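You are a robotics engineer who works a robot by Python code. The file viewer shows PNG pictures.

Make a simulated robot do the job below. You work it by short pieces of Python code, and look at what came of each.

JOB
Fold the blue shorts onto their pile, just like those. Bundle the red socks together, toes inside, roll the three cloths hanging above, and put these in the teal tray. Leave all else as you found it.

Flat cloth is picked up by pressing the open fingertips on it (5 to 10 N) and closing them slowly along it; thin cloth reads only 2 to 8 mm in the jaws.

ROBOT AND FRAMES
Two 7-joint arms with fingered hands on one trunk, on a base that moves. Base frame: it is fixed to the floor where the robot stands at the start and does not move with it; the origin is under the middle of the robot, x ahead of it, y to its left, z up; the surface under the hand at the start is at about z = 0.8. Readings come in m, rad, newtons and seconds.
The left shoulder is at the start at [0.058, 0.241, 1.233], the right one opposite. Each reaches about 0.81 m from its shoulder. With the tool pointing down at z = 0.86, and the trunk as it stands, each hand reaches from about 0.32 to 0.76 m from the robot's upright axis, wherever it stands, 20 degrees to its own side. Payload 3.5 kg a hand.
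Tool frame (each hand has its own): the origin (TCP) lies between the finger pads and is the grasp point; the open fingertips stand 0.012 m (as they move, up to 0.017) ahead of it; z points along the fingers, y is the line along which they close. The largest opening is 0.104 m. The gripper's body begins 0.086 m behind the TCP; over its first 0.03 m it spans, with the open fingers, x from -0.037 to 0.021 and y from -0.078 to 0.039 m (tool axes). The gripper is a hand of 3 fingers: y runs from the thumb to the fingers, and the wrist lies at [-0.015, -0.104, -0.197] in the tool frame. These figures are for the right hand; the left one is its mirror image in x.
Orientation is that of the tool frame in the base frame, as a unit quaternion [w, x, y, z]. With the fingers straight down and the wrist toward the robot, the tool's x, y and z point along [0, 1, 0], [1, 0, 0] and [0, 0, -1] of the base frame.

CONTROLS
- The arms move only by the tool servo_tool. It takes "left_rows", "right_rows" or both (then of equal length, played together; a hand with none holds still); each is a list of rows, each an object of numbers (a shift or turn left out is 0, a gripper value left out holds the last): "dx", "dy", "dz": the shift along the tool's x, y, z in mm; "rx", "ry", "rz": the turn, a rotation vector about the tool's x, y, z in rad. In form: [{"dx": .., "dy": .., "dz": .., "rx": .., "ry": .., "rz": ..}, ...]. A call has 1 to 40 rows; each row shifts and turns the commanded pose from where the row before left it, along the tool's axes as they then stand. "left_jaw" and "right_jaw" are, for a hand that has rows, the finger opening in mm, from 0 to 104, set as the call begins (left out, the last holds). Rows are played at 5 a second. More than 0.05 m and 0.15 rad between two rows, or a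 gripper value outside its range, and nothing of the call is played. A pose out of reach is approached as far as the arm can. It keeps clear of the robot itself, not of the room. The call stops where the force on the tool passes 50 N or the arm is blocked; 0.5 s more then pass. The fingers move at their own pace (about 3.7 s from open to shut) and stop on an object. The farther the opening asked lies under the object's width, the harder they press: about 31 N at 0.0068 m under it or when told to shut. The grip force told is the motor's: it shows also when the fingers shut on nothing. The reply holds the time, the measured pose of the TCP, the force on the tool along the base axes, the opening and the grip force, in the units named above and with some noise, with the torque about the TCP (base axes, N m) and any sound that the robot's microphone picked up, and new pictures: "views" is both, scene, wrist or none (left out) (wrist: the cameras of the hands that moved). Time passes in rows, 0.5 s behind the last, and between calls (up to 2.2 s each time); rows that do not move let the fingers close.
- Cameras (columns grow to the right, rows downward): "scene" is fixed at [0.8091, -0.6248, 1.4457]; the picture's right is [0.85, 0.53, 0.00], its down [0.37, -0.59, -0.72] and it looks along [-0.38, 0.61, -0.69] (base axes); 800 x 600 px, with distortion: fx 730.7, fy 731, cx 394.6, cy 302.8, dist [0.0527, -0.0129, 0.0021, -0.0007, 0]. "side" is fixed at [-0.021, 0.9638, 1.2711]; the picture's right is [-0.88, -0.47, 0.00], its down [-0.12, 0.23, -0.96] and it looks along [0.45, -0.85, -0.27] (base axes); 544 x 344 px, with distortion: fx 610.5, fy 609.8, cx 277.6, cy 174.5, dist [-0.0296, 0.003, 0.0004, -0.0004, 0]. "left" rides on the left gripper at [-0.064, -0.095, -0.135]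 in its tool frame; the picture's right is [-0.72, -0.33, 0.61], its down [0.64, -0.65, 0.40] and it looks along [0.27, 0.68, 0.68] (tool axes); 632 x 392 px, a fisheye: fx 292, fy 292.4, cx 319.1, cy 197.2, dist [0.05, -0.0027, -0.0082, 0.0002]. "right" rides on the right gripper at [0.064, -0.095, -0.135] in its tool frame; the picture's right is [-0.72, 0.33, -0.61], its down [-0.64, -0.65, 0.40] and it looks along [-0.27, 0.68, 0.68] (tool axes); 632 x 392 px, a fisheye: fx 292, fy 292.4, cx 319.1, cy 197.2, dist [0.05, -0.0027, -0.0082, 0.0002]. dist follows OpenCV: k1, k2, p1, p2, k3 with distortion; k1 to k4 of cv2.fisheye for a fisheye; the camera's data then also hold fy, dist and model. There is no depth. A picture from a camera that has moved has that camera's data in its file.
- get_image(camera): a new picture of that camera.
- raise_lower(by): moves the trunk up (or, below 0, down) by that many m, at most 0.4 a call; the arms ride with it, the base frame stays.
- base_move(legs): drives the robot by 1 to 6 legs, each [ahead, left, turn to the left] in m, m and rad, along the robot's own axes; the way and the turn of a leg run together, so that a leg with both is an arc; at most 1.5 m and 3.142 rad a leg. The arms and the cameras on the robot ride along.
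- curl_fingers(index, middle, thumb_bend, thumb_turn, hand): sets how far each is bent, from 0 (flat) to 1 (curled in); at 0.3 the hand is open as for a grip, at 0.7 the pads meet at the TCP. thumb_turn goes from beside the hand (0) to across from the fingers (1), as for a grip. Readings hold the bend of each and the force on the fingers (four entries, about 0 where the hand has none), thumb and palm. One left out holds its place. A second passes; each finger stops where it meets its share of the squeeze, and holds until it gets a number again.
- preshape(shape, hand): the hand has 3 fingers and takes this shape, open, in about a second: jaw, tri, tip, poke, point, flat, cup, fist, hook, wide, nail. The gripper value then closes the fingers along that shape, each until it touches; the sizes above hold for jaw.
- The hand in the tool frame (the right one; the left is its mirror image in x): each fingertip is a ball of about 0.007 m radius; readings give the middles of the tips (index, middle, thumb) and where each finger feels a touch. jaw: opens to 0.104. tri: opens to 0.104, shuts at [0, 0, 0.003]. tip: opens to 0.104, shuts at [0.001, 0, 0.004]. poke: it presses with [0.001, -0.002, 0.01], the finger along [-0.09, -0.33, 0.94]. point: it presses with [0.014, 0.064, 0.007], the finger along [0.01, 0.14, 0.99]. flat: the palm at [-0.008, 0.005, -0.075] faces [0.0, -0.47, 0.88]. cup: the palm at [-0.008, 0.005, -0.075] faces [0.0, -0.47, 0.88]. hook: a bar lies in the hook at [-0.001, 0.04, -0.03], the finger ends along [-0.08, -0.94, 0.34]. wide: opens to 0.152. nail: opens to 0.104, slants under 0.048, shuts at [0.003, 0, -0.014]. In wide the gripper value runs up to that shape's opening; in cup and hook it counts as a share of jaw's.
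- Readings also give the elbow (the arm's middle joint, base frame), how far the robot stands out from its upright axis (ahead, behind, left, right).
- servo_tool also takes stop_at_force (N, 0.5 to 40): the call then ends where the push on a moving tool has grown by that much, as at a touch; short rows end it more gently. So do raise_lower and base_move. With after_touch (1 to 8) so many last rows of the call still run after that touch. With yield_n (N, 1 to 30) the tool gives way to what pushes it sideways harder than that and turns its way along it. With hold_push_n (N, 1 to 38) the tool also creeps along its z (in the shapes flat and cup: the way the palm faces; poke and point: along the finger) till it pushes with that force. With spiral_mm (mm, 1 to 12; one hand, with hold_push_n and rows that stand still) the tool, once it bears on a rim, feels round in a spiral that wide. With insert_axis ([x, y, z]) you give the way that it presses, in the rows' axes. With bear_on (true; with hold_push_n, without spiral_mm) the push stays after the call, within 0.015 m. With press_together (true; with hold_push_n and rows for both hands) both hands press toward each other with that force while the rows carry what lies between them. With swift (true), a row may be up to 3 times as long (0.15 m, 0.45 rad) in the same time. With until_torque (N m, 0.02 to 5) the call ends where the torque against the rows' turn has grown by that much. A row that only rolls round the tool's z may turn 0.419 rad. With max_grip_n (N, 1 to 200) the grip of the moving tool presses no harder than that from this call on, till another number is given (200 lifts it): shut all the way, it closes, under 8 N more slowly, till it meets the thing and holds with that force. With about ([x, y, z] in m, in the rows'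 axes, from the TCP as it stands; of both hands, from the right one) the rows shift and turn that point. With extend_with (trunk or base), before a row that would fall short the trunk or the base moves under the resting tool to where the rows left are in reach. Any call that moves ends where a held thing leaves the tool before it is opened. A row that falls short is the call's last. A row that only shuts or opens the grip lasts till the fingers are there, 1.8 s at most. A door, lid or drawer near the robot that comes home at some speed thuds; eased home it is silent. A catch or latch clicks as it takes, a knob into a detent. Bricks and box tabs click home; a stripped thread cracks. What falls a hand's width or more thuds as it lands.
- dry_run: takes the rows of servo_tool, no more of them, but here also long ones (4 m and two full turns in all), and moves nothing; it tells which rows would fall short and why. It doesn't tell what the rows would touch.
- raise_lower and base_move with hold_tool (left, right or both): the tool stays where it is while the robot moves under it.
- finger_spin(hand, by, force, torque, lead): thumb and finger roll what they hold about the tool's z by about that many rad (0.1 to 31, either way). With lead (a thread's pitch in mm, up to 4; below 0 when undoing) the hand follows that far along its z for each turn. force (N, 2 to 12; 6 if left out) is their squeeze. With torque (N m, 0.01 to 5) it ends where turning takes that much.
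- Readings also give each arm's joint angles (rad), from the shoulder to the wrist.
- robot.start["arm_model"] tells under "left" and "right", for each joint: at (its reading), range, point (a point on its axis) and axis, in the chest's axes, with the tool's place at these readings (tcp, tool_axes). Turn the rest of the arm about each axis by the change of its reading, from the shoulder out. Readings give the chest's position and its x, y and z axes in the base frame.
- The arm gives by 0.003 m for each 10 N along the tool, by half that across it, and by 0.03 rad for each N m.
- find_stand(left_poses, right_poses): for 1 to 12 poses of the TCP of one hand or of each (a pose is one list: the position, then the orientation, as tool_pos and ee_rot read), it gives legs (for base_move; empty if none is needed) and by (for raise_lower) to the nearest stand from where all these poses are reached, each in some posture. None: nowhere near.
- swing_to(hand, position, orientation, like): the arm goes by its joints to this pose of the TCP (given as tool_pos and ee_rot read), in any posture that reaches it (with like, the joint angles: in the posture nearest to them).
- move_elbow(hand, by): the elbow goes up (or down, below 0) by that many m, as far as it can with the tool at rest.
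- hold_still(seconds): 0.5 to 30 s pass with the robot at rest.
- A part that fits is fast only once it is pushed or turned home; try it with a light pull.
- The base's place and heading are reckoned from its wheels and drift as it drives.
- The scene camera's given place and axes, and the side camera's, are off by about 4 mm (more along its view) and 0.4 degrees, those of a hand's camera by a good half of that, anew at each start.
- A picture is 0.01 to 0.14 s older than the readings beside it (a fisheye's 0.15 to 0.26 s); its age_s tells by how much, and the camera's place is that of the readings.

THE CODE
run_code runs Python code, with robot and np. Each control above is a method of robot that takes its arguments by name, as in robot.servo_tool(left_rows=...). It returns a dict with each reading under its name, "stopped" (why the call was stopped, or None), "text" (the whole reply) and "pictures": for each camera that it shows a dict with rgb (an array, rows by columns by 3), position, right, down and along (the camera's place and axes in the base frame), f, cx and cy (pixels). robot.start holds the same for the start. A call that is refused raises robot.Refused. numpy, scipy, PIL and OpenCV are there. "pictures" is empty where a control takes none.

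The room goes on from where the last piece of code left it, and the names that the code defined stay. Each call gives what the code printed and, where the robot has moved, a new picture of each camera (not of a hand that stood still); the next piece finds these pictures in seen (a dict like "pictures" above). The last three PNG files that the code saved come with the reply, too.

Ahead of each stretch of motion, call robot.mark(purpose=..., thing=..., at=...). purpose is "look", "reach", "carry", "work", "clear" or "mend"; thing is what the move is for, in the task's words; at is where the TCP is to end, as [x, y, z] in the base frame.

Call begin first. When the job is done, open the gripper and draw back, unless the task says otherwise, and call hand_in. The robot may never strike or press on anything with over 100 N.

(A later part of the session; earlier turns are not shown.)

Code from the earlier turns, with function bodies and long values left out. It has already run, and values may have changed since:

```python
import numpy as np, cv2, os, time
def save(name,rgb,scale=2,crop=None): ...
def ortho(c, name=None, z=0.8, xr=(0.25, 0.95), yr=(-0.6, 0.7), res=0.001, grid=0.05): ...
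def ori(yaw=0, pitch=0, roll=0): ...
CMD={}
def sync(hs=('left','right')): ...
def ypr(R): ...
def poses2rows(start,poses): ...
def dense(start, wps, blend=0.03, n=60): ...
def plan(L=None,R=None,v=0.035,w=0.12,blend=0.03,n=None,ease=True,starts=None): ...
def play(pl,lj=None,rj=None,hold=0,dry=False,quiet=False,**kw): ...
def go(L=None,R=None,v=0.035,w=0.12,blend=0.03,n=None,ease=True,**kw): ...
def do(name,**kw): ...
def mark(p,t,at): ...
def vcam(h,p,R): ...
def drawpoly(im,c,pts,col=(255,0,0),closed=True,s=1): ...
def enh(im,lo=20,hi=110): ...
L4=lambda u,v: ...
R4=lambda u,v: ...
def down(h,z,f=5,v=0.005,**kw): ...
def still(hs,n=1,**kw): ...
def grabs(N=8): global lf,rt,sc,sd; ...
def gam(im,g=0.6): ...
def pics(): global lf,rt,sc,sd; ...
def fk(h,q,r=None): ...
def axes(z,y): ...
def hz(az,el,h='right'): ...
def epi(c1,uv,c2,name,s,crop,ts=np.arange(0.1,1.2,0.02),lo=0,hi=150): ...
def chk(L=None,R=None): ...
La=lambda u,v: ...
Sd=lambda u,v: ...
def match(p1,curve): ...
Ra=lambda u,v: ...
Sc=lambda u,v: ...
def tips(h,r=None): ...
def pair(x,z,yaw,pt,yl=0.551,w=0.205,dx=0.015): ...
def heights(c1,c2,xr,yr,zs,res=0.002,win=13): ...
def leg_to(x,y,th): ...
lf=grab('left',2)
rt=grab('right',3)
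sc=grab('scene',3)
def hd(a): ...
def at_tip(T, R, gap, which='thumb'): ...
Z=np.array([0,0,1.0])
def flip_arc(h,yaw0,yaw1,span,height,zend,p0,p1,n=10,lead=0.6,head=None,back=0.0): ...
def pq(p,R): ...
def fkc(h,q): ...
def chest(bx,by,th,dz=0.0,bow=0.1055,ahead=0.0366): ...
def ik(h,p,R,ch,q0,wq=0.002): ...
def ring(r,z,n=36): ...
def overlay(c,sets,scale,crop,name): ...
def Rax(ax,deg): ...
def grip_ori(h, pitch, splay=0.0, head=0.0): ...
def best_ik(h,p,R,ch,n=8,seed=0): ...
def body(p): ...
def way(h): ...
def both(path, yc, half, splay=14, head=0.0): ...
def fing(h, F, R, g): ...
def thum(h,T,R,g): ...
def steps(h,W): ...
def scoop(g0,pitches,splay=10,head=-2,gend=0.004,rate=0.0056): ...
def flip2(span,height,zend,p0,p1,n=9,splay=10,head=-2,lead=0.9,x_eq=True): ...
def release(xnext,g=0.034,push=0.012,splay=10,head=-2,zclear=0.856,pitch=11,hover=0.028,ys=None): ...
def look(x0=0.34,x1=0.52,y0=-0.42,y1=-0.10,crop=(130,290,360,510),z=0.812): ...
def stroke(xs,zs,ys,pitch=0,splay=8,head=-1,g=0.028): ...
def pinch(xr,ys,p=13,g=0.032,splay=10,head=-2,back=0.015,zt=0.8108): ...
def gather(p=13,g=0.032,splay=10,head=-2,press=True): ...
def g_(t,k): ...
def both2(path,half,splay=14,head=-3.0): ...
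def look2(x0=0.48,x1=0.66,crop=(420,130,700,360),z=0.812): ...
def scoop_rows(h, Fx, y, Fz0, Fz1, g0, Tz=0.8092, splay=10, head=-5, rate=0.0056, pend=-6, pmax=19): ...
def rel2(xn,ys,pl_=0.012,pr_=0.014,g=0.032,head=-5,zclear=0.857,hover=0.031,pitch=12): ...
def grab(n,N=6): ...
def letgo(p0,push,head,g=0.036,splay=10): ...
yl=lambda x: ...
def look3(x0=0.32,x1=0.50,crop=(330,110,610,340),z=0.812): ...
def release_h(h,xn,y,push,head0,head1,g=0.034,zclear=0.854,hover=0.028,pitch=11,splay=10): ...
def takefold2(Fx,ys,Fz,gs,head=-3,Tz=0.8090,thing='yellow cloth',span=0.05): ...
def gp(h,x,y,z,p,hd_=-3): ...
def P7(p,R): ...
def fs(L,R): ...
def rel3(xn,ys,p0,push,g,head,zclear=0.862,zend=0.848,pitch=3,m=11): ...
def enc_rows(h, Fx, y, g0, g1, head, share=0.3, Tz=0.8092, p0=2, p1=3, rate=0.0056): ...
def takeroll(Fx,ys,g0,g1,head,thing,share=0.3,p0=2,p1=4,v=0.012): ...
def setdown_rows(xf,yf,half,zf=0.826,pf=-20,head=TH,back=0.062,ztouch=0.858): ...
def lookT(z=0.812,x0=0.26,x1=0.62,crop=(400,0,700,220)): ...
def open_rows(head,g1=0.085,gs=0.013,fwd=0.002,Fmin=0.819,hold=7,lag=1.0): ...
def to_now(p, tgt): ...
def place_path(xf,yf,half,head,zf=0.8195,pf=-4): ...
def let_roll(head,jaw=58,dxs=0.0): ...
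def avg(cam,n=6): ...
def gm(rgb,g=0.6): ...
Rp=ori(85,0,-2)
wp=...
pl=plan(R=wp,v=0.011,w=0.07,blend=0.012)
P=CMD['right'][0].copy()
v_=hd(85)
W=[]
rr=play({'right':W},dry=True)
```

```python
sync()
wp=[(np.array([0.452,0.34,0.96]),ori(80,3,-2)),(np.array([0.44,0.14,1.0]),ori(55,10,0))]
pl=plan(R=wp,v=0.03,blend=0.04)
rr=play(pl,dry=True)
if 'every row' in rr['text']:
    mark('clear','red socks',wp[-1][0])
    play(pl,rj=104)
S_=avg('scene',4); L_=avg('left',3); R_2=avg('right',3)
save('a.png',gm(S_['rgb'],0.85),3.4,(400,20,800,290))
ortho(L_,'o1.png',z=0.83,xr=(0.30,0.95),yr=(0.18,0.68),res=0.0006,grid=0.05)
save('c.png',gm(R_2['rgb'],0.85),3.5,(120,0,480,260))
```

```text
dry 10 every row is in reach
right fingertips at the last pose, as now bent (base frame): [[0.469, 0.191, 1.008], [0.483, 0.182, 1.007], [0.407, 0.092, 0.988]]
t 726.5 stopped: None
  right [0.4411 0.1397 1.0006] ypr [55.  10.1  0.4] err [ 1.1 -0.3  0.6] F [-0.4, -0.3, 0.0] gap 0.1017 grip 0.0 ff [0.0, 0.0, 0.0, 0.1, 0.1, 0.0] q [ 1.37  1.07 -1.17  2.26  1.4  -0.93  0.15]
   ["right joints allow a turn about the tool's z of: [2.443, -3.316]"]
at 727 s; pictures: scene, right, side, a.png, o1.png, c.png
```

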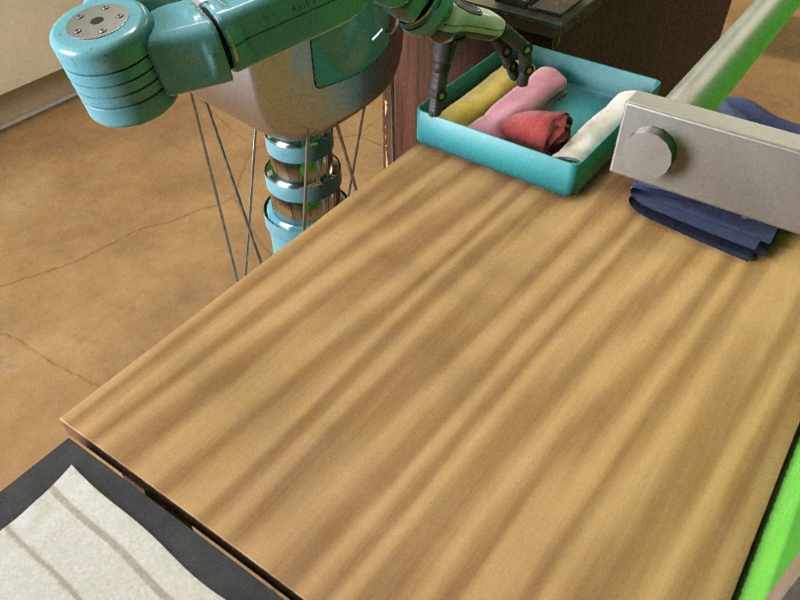

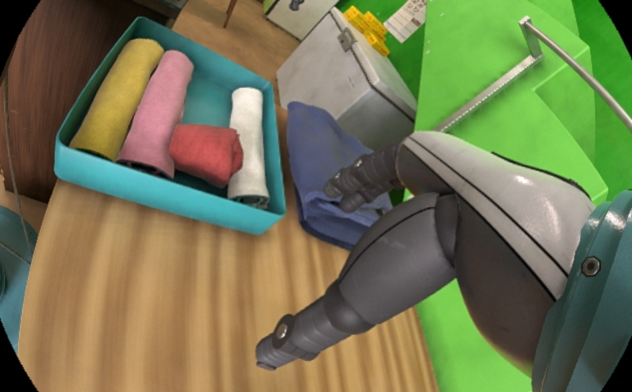

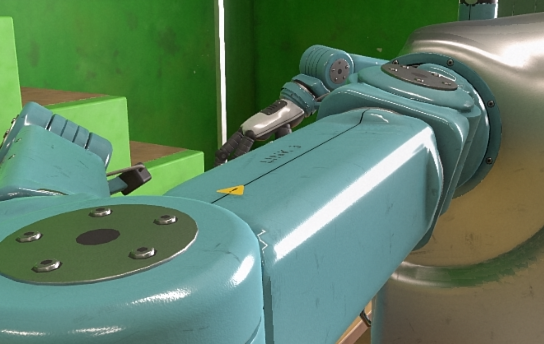

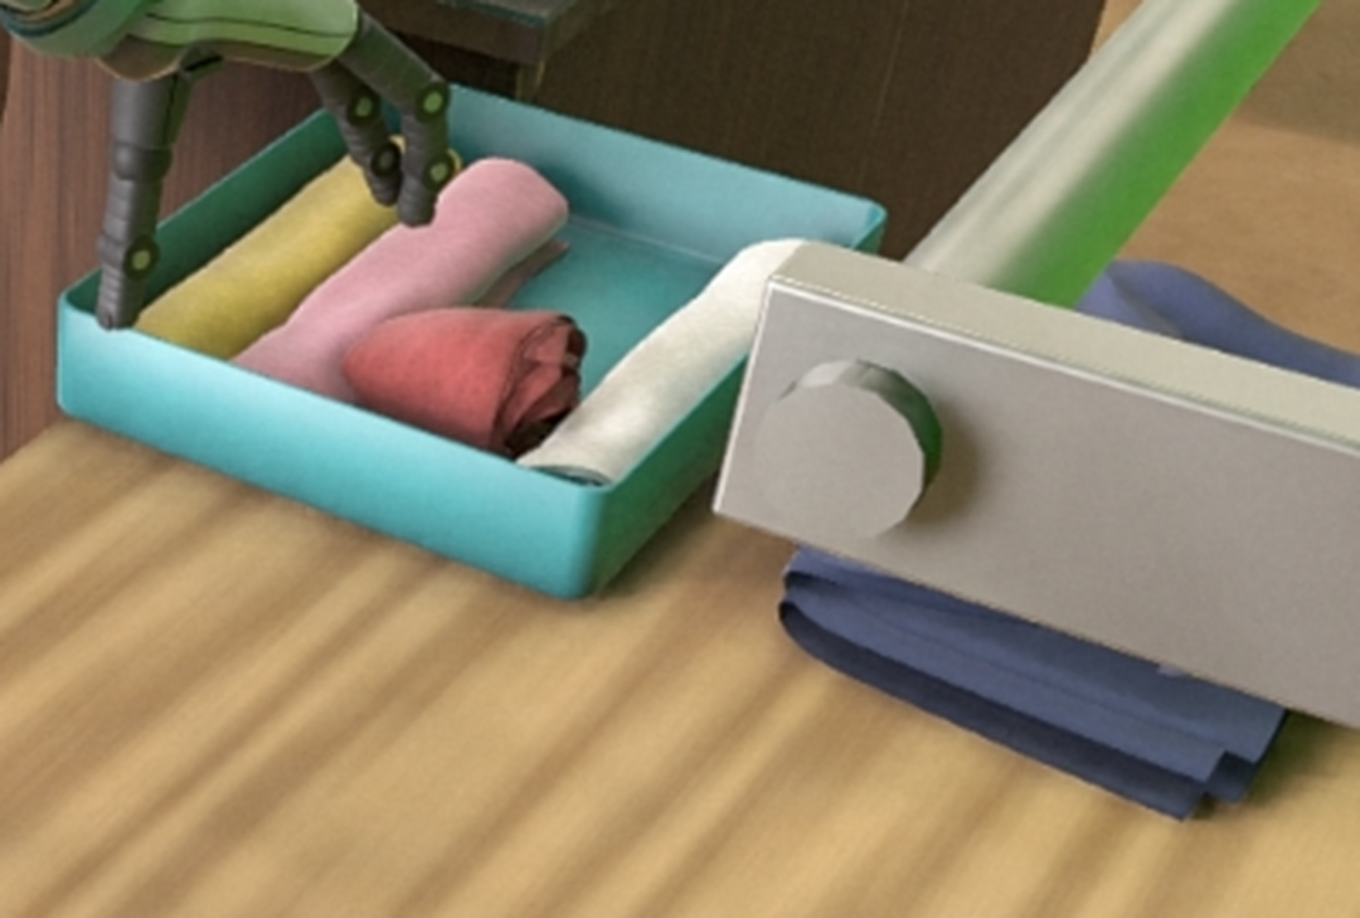

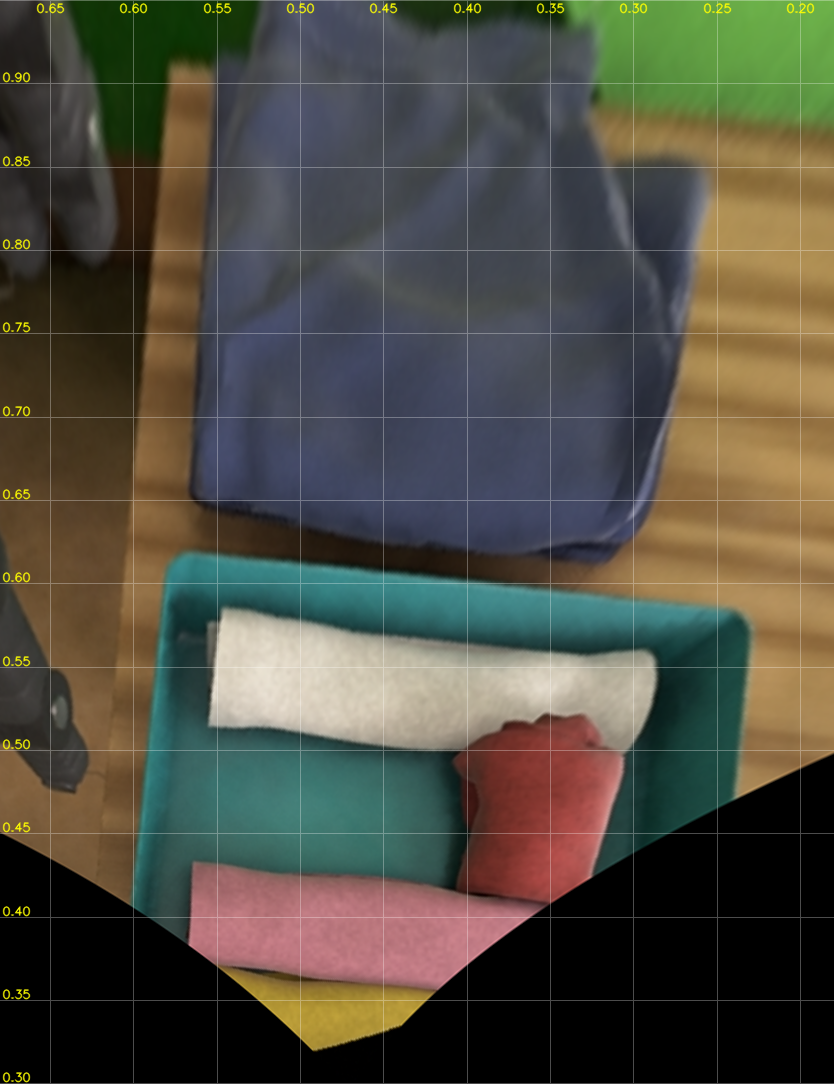

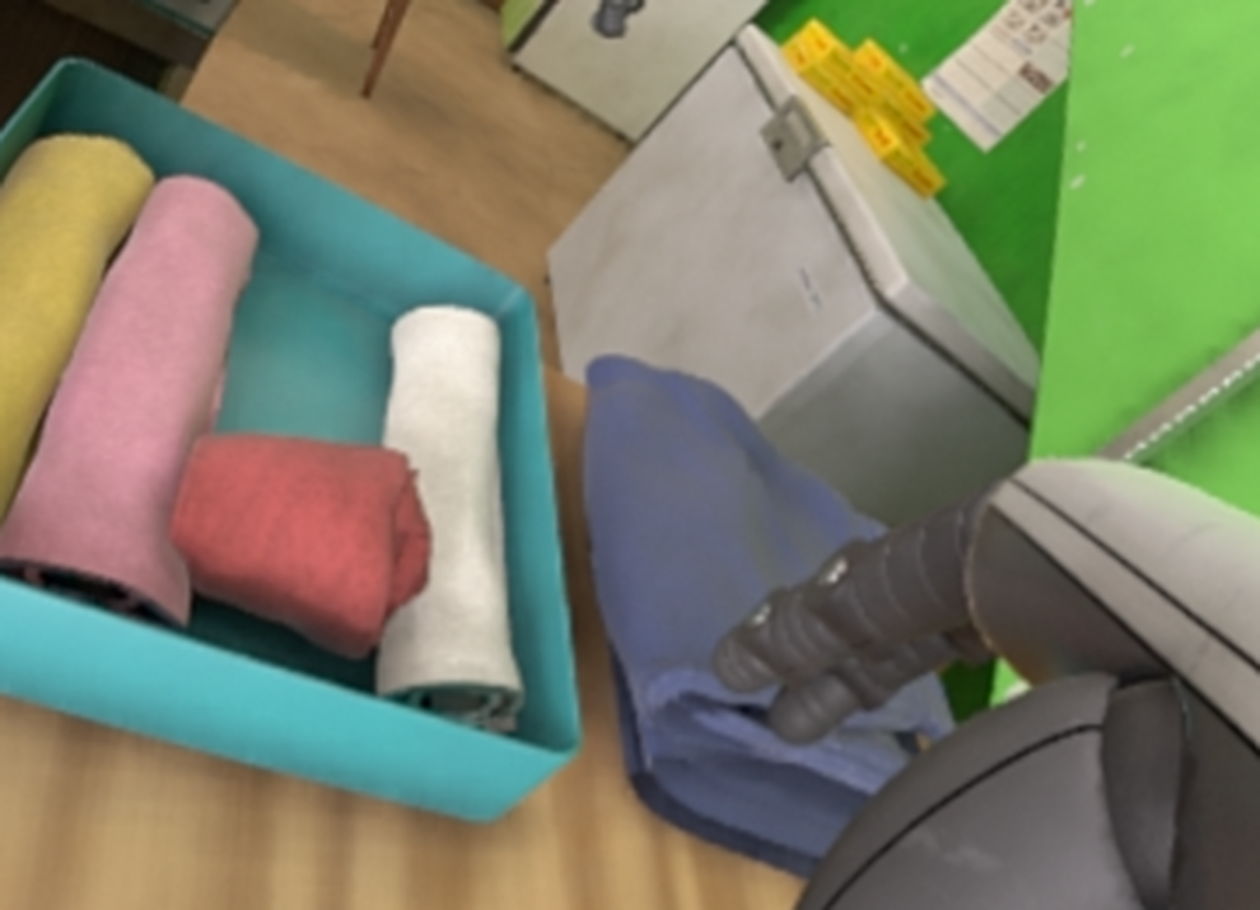

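Request:
hand_in()

```text
Handed in.
```

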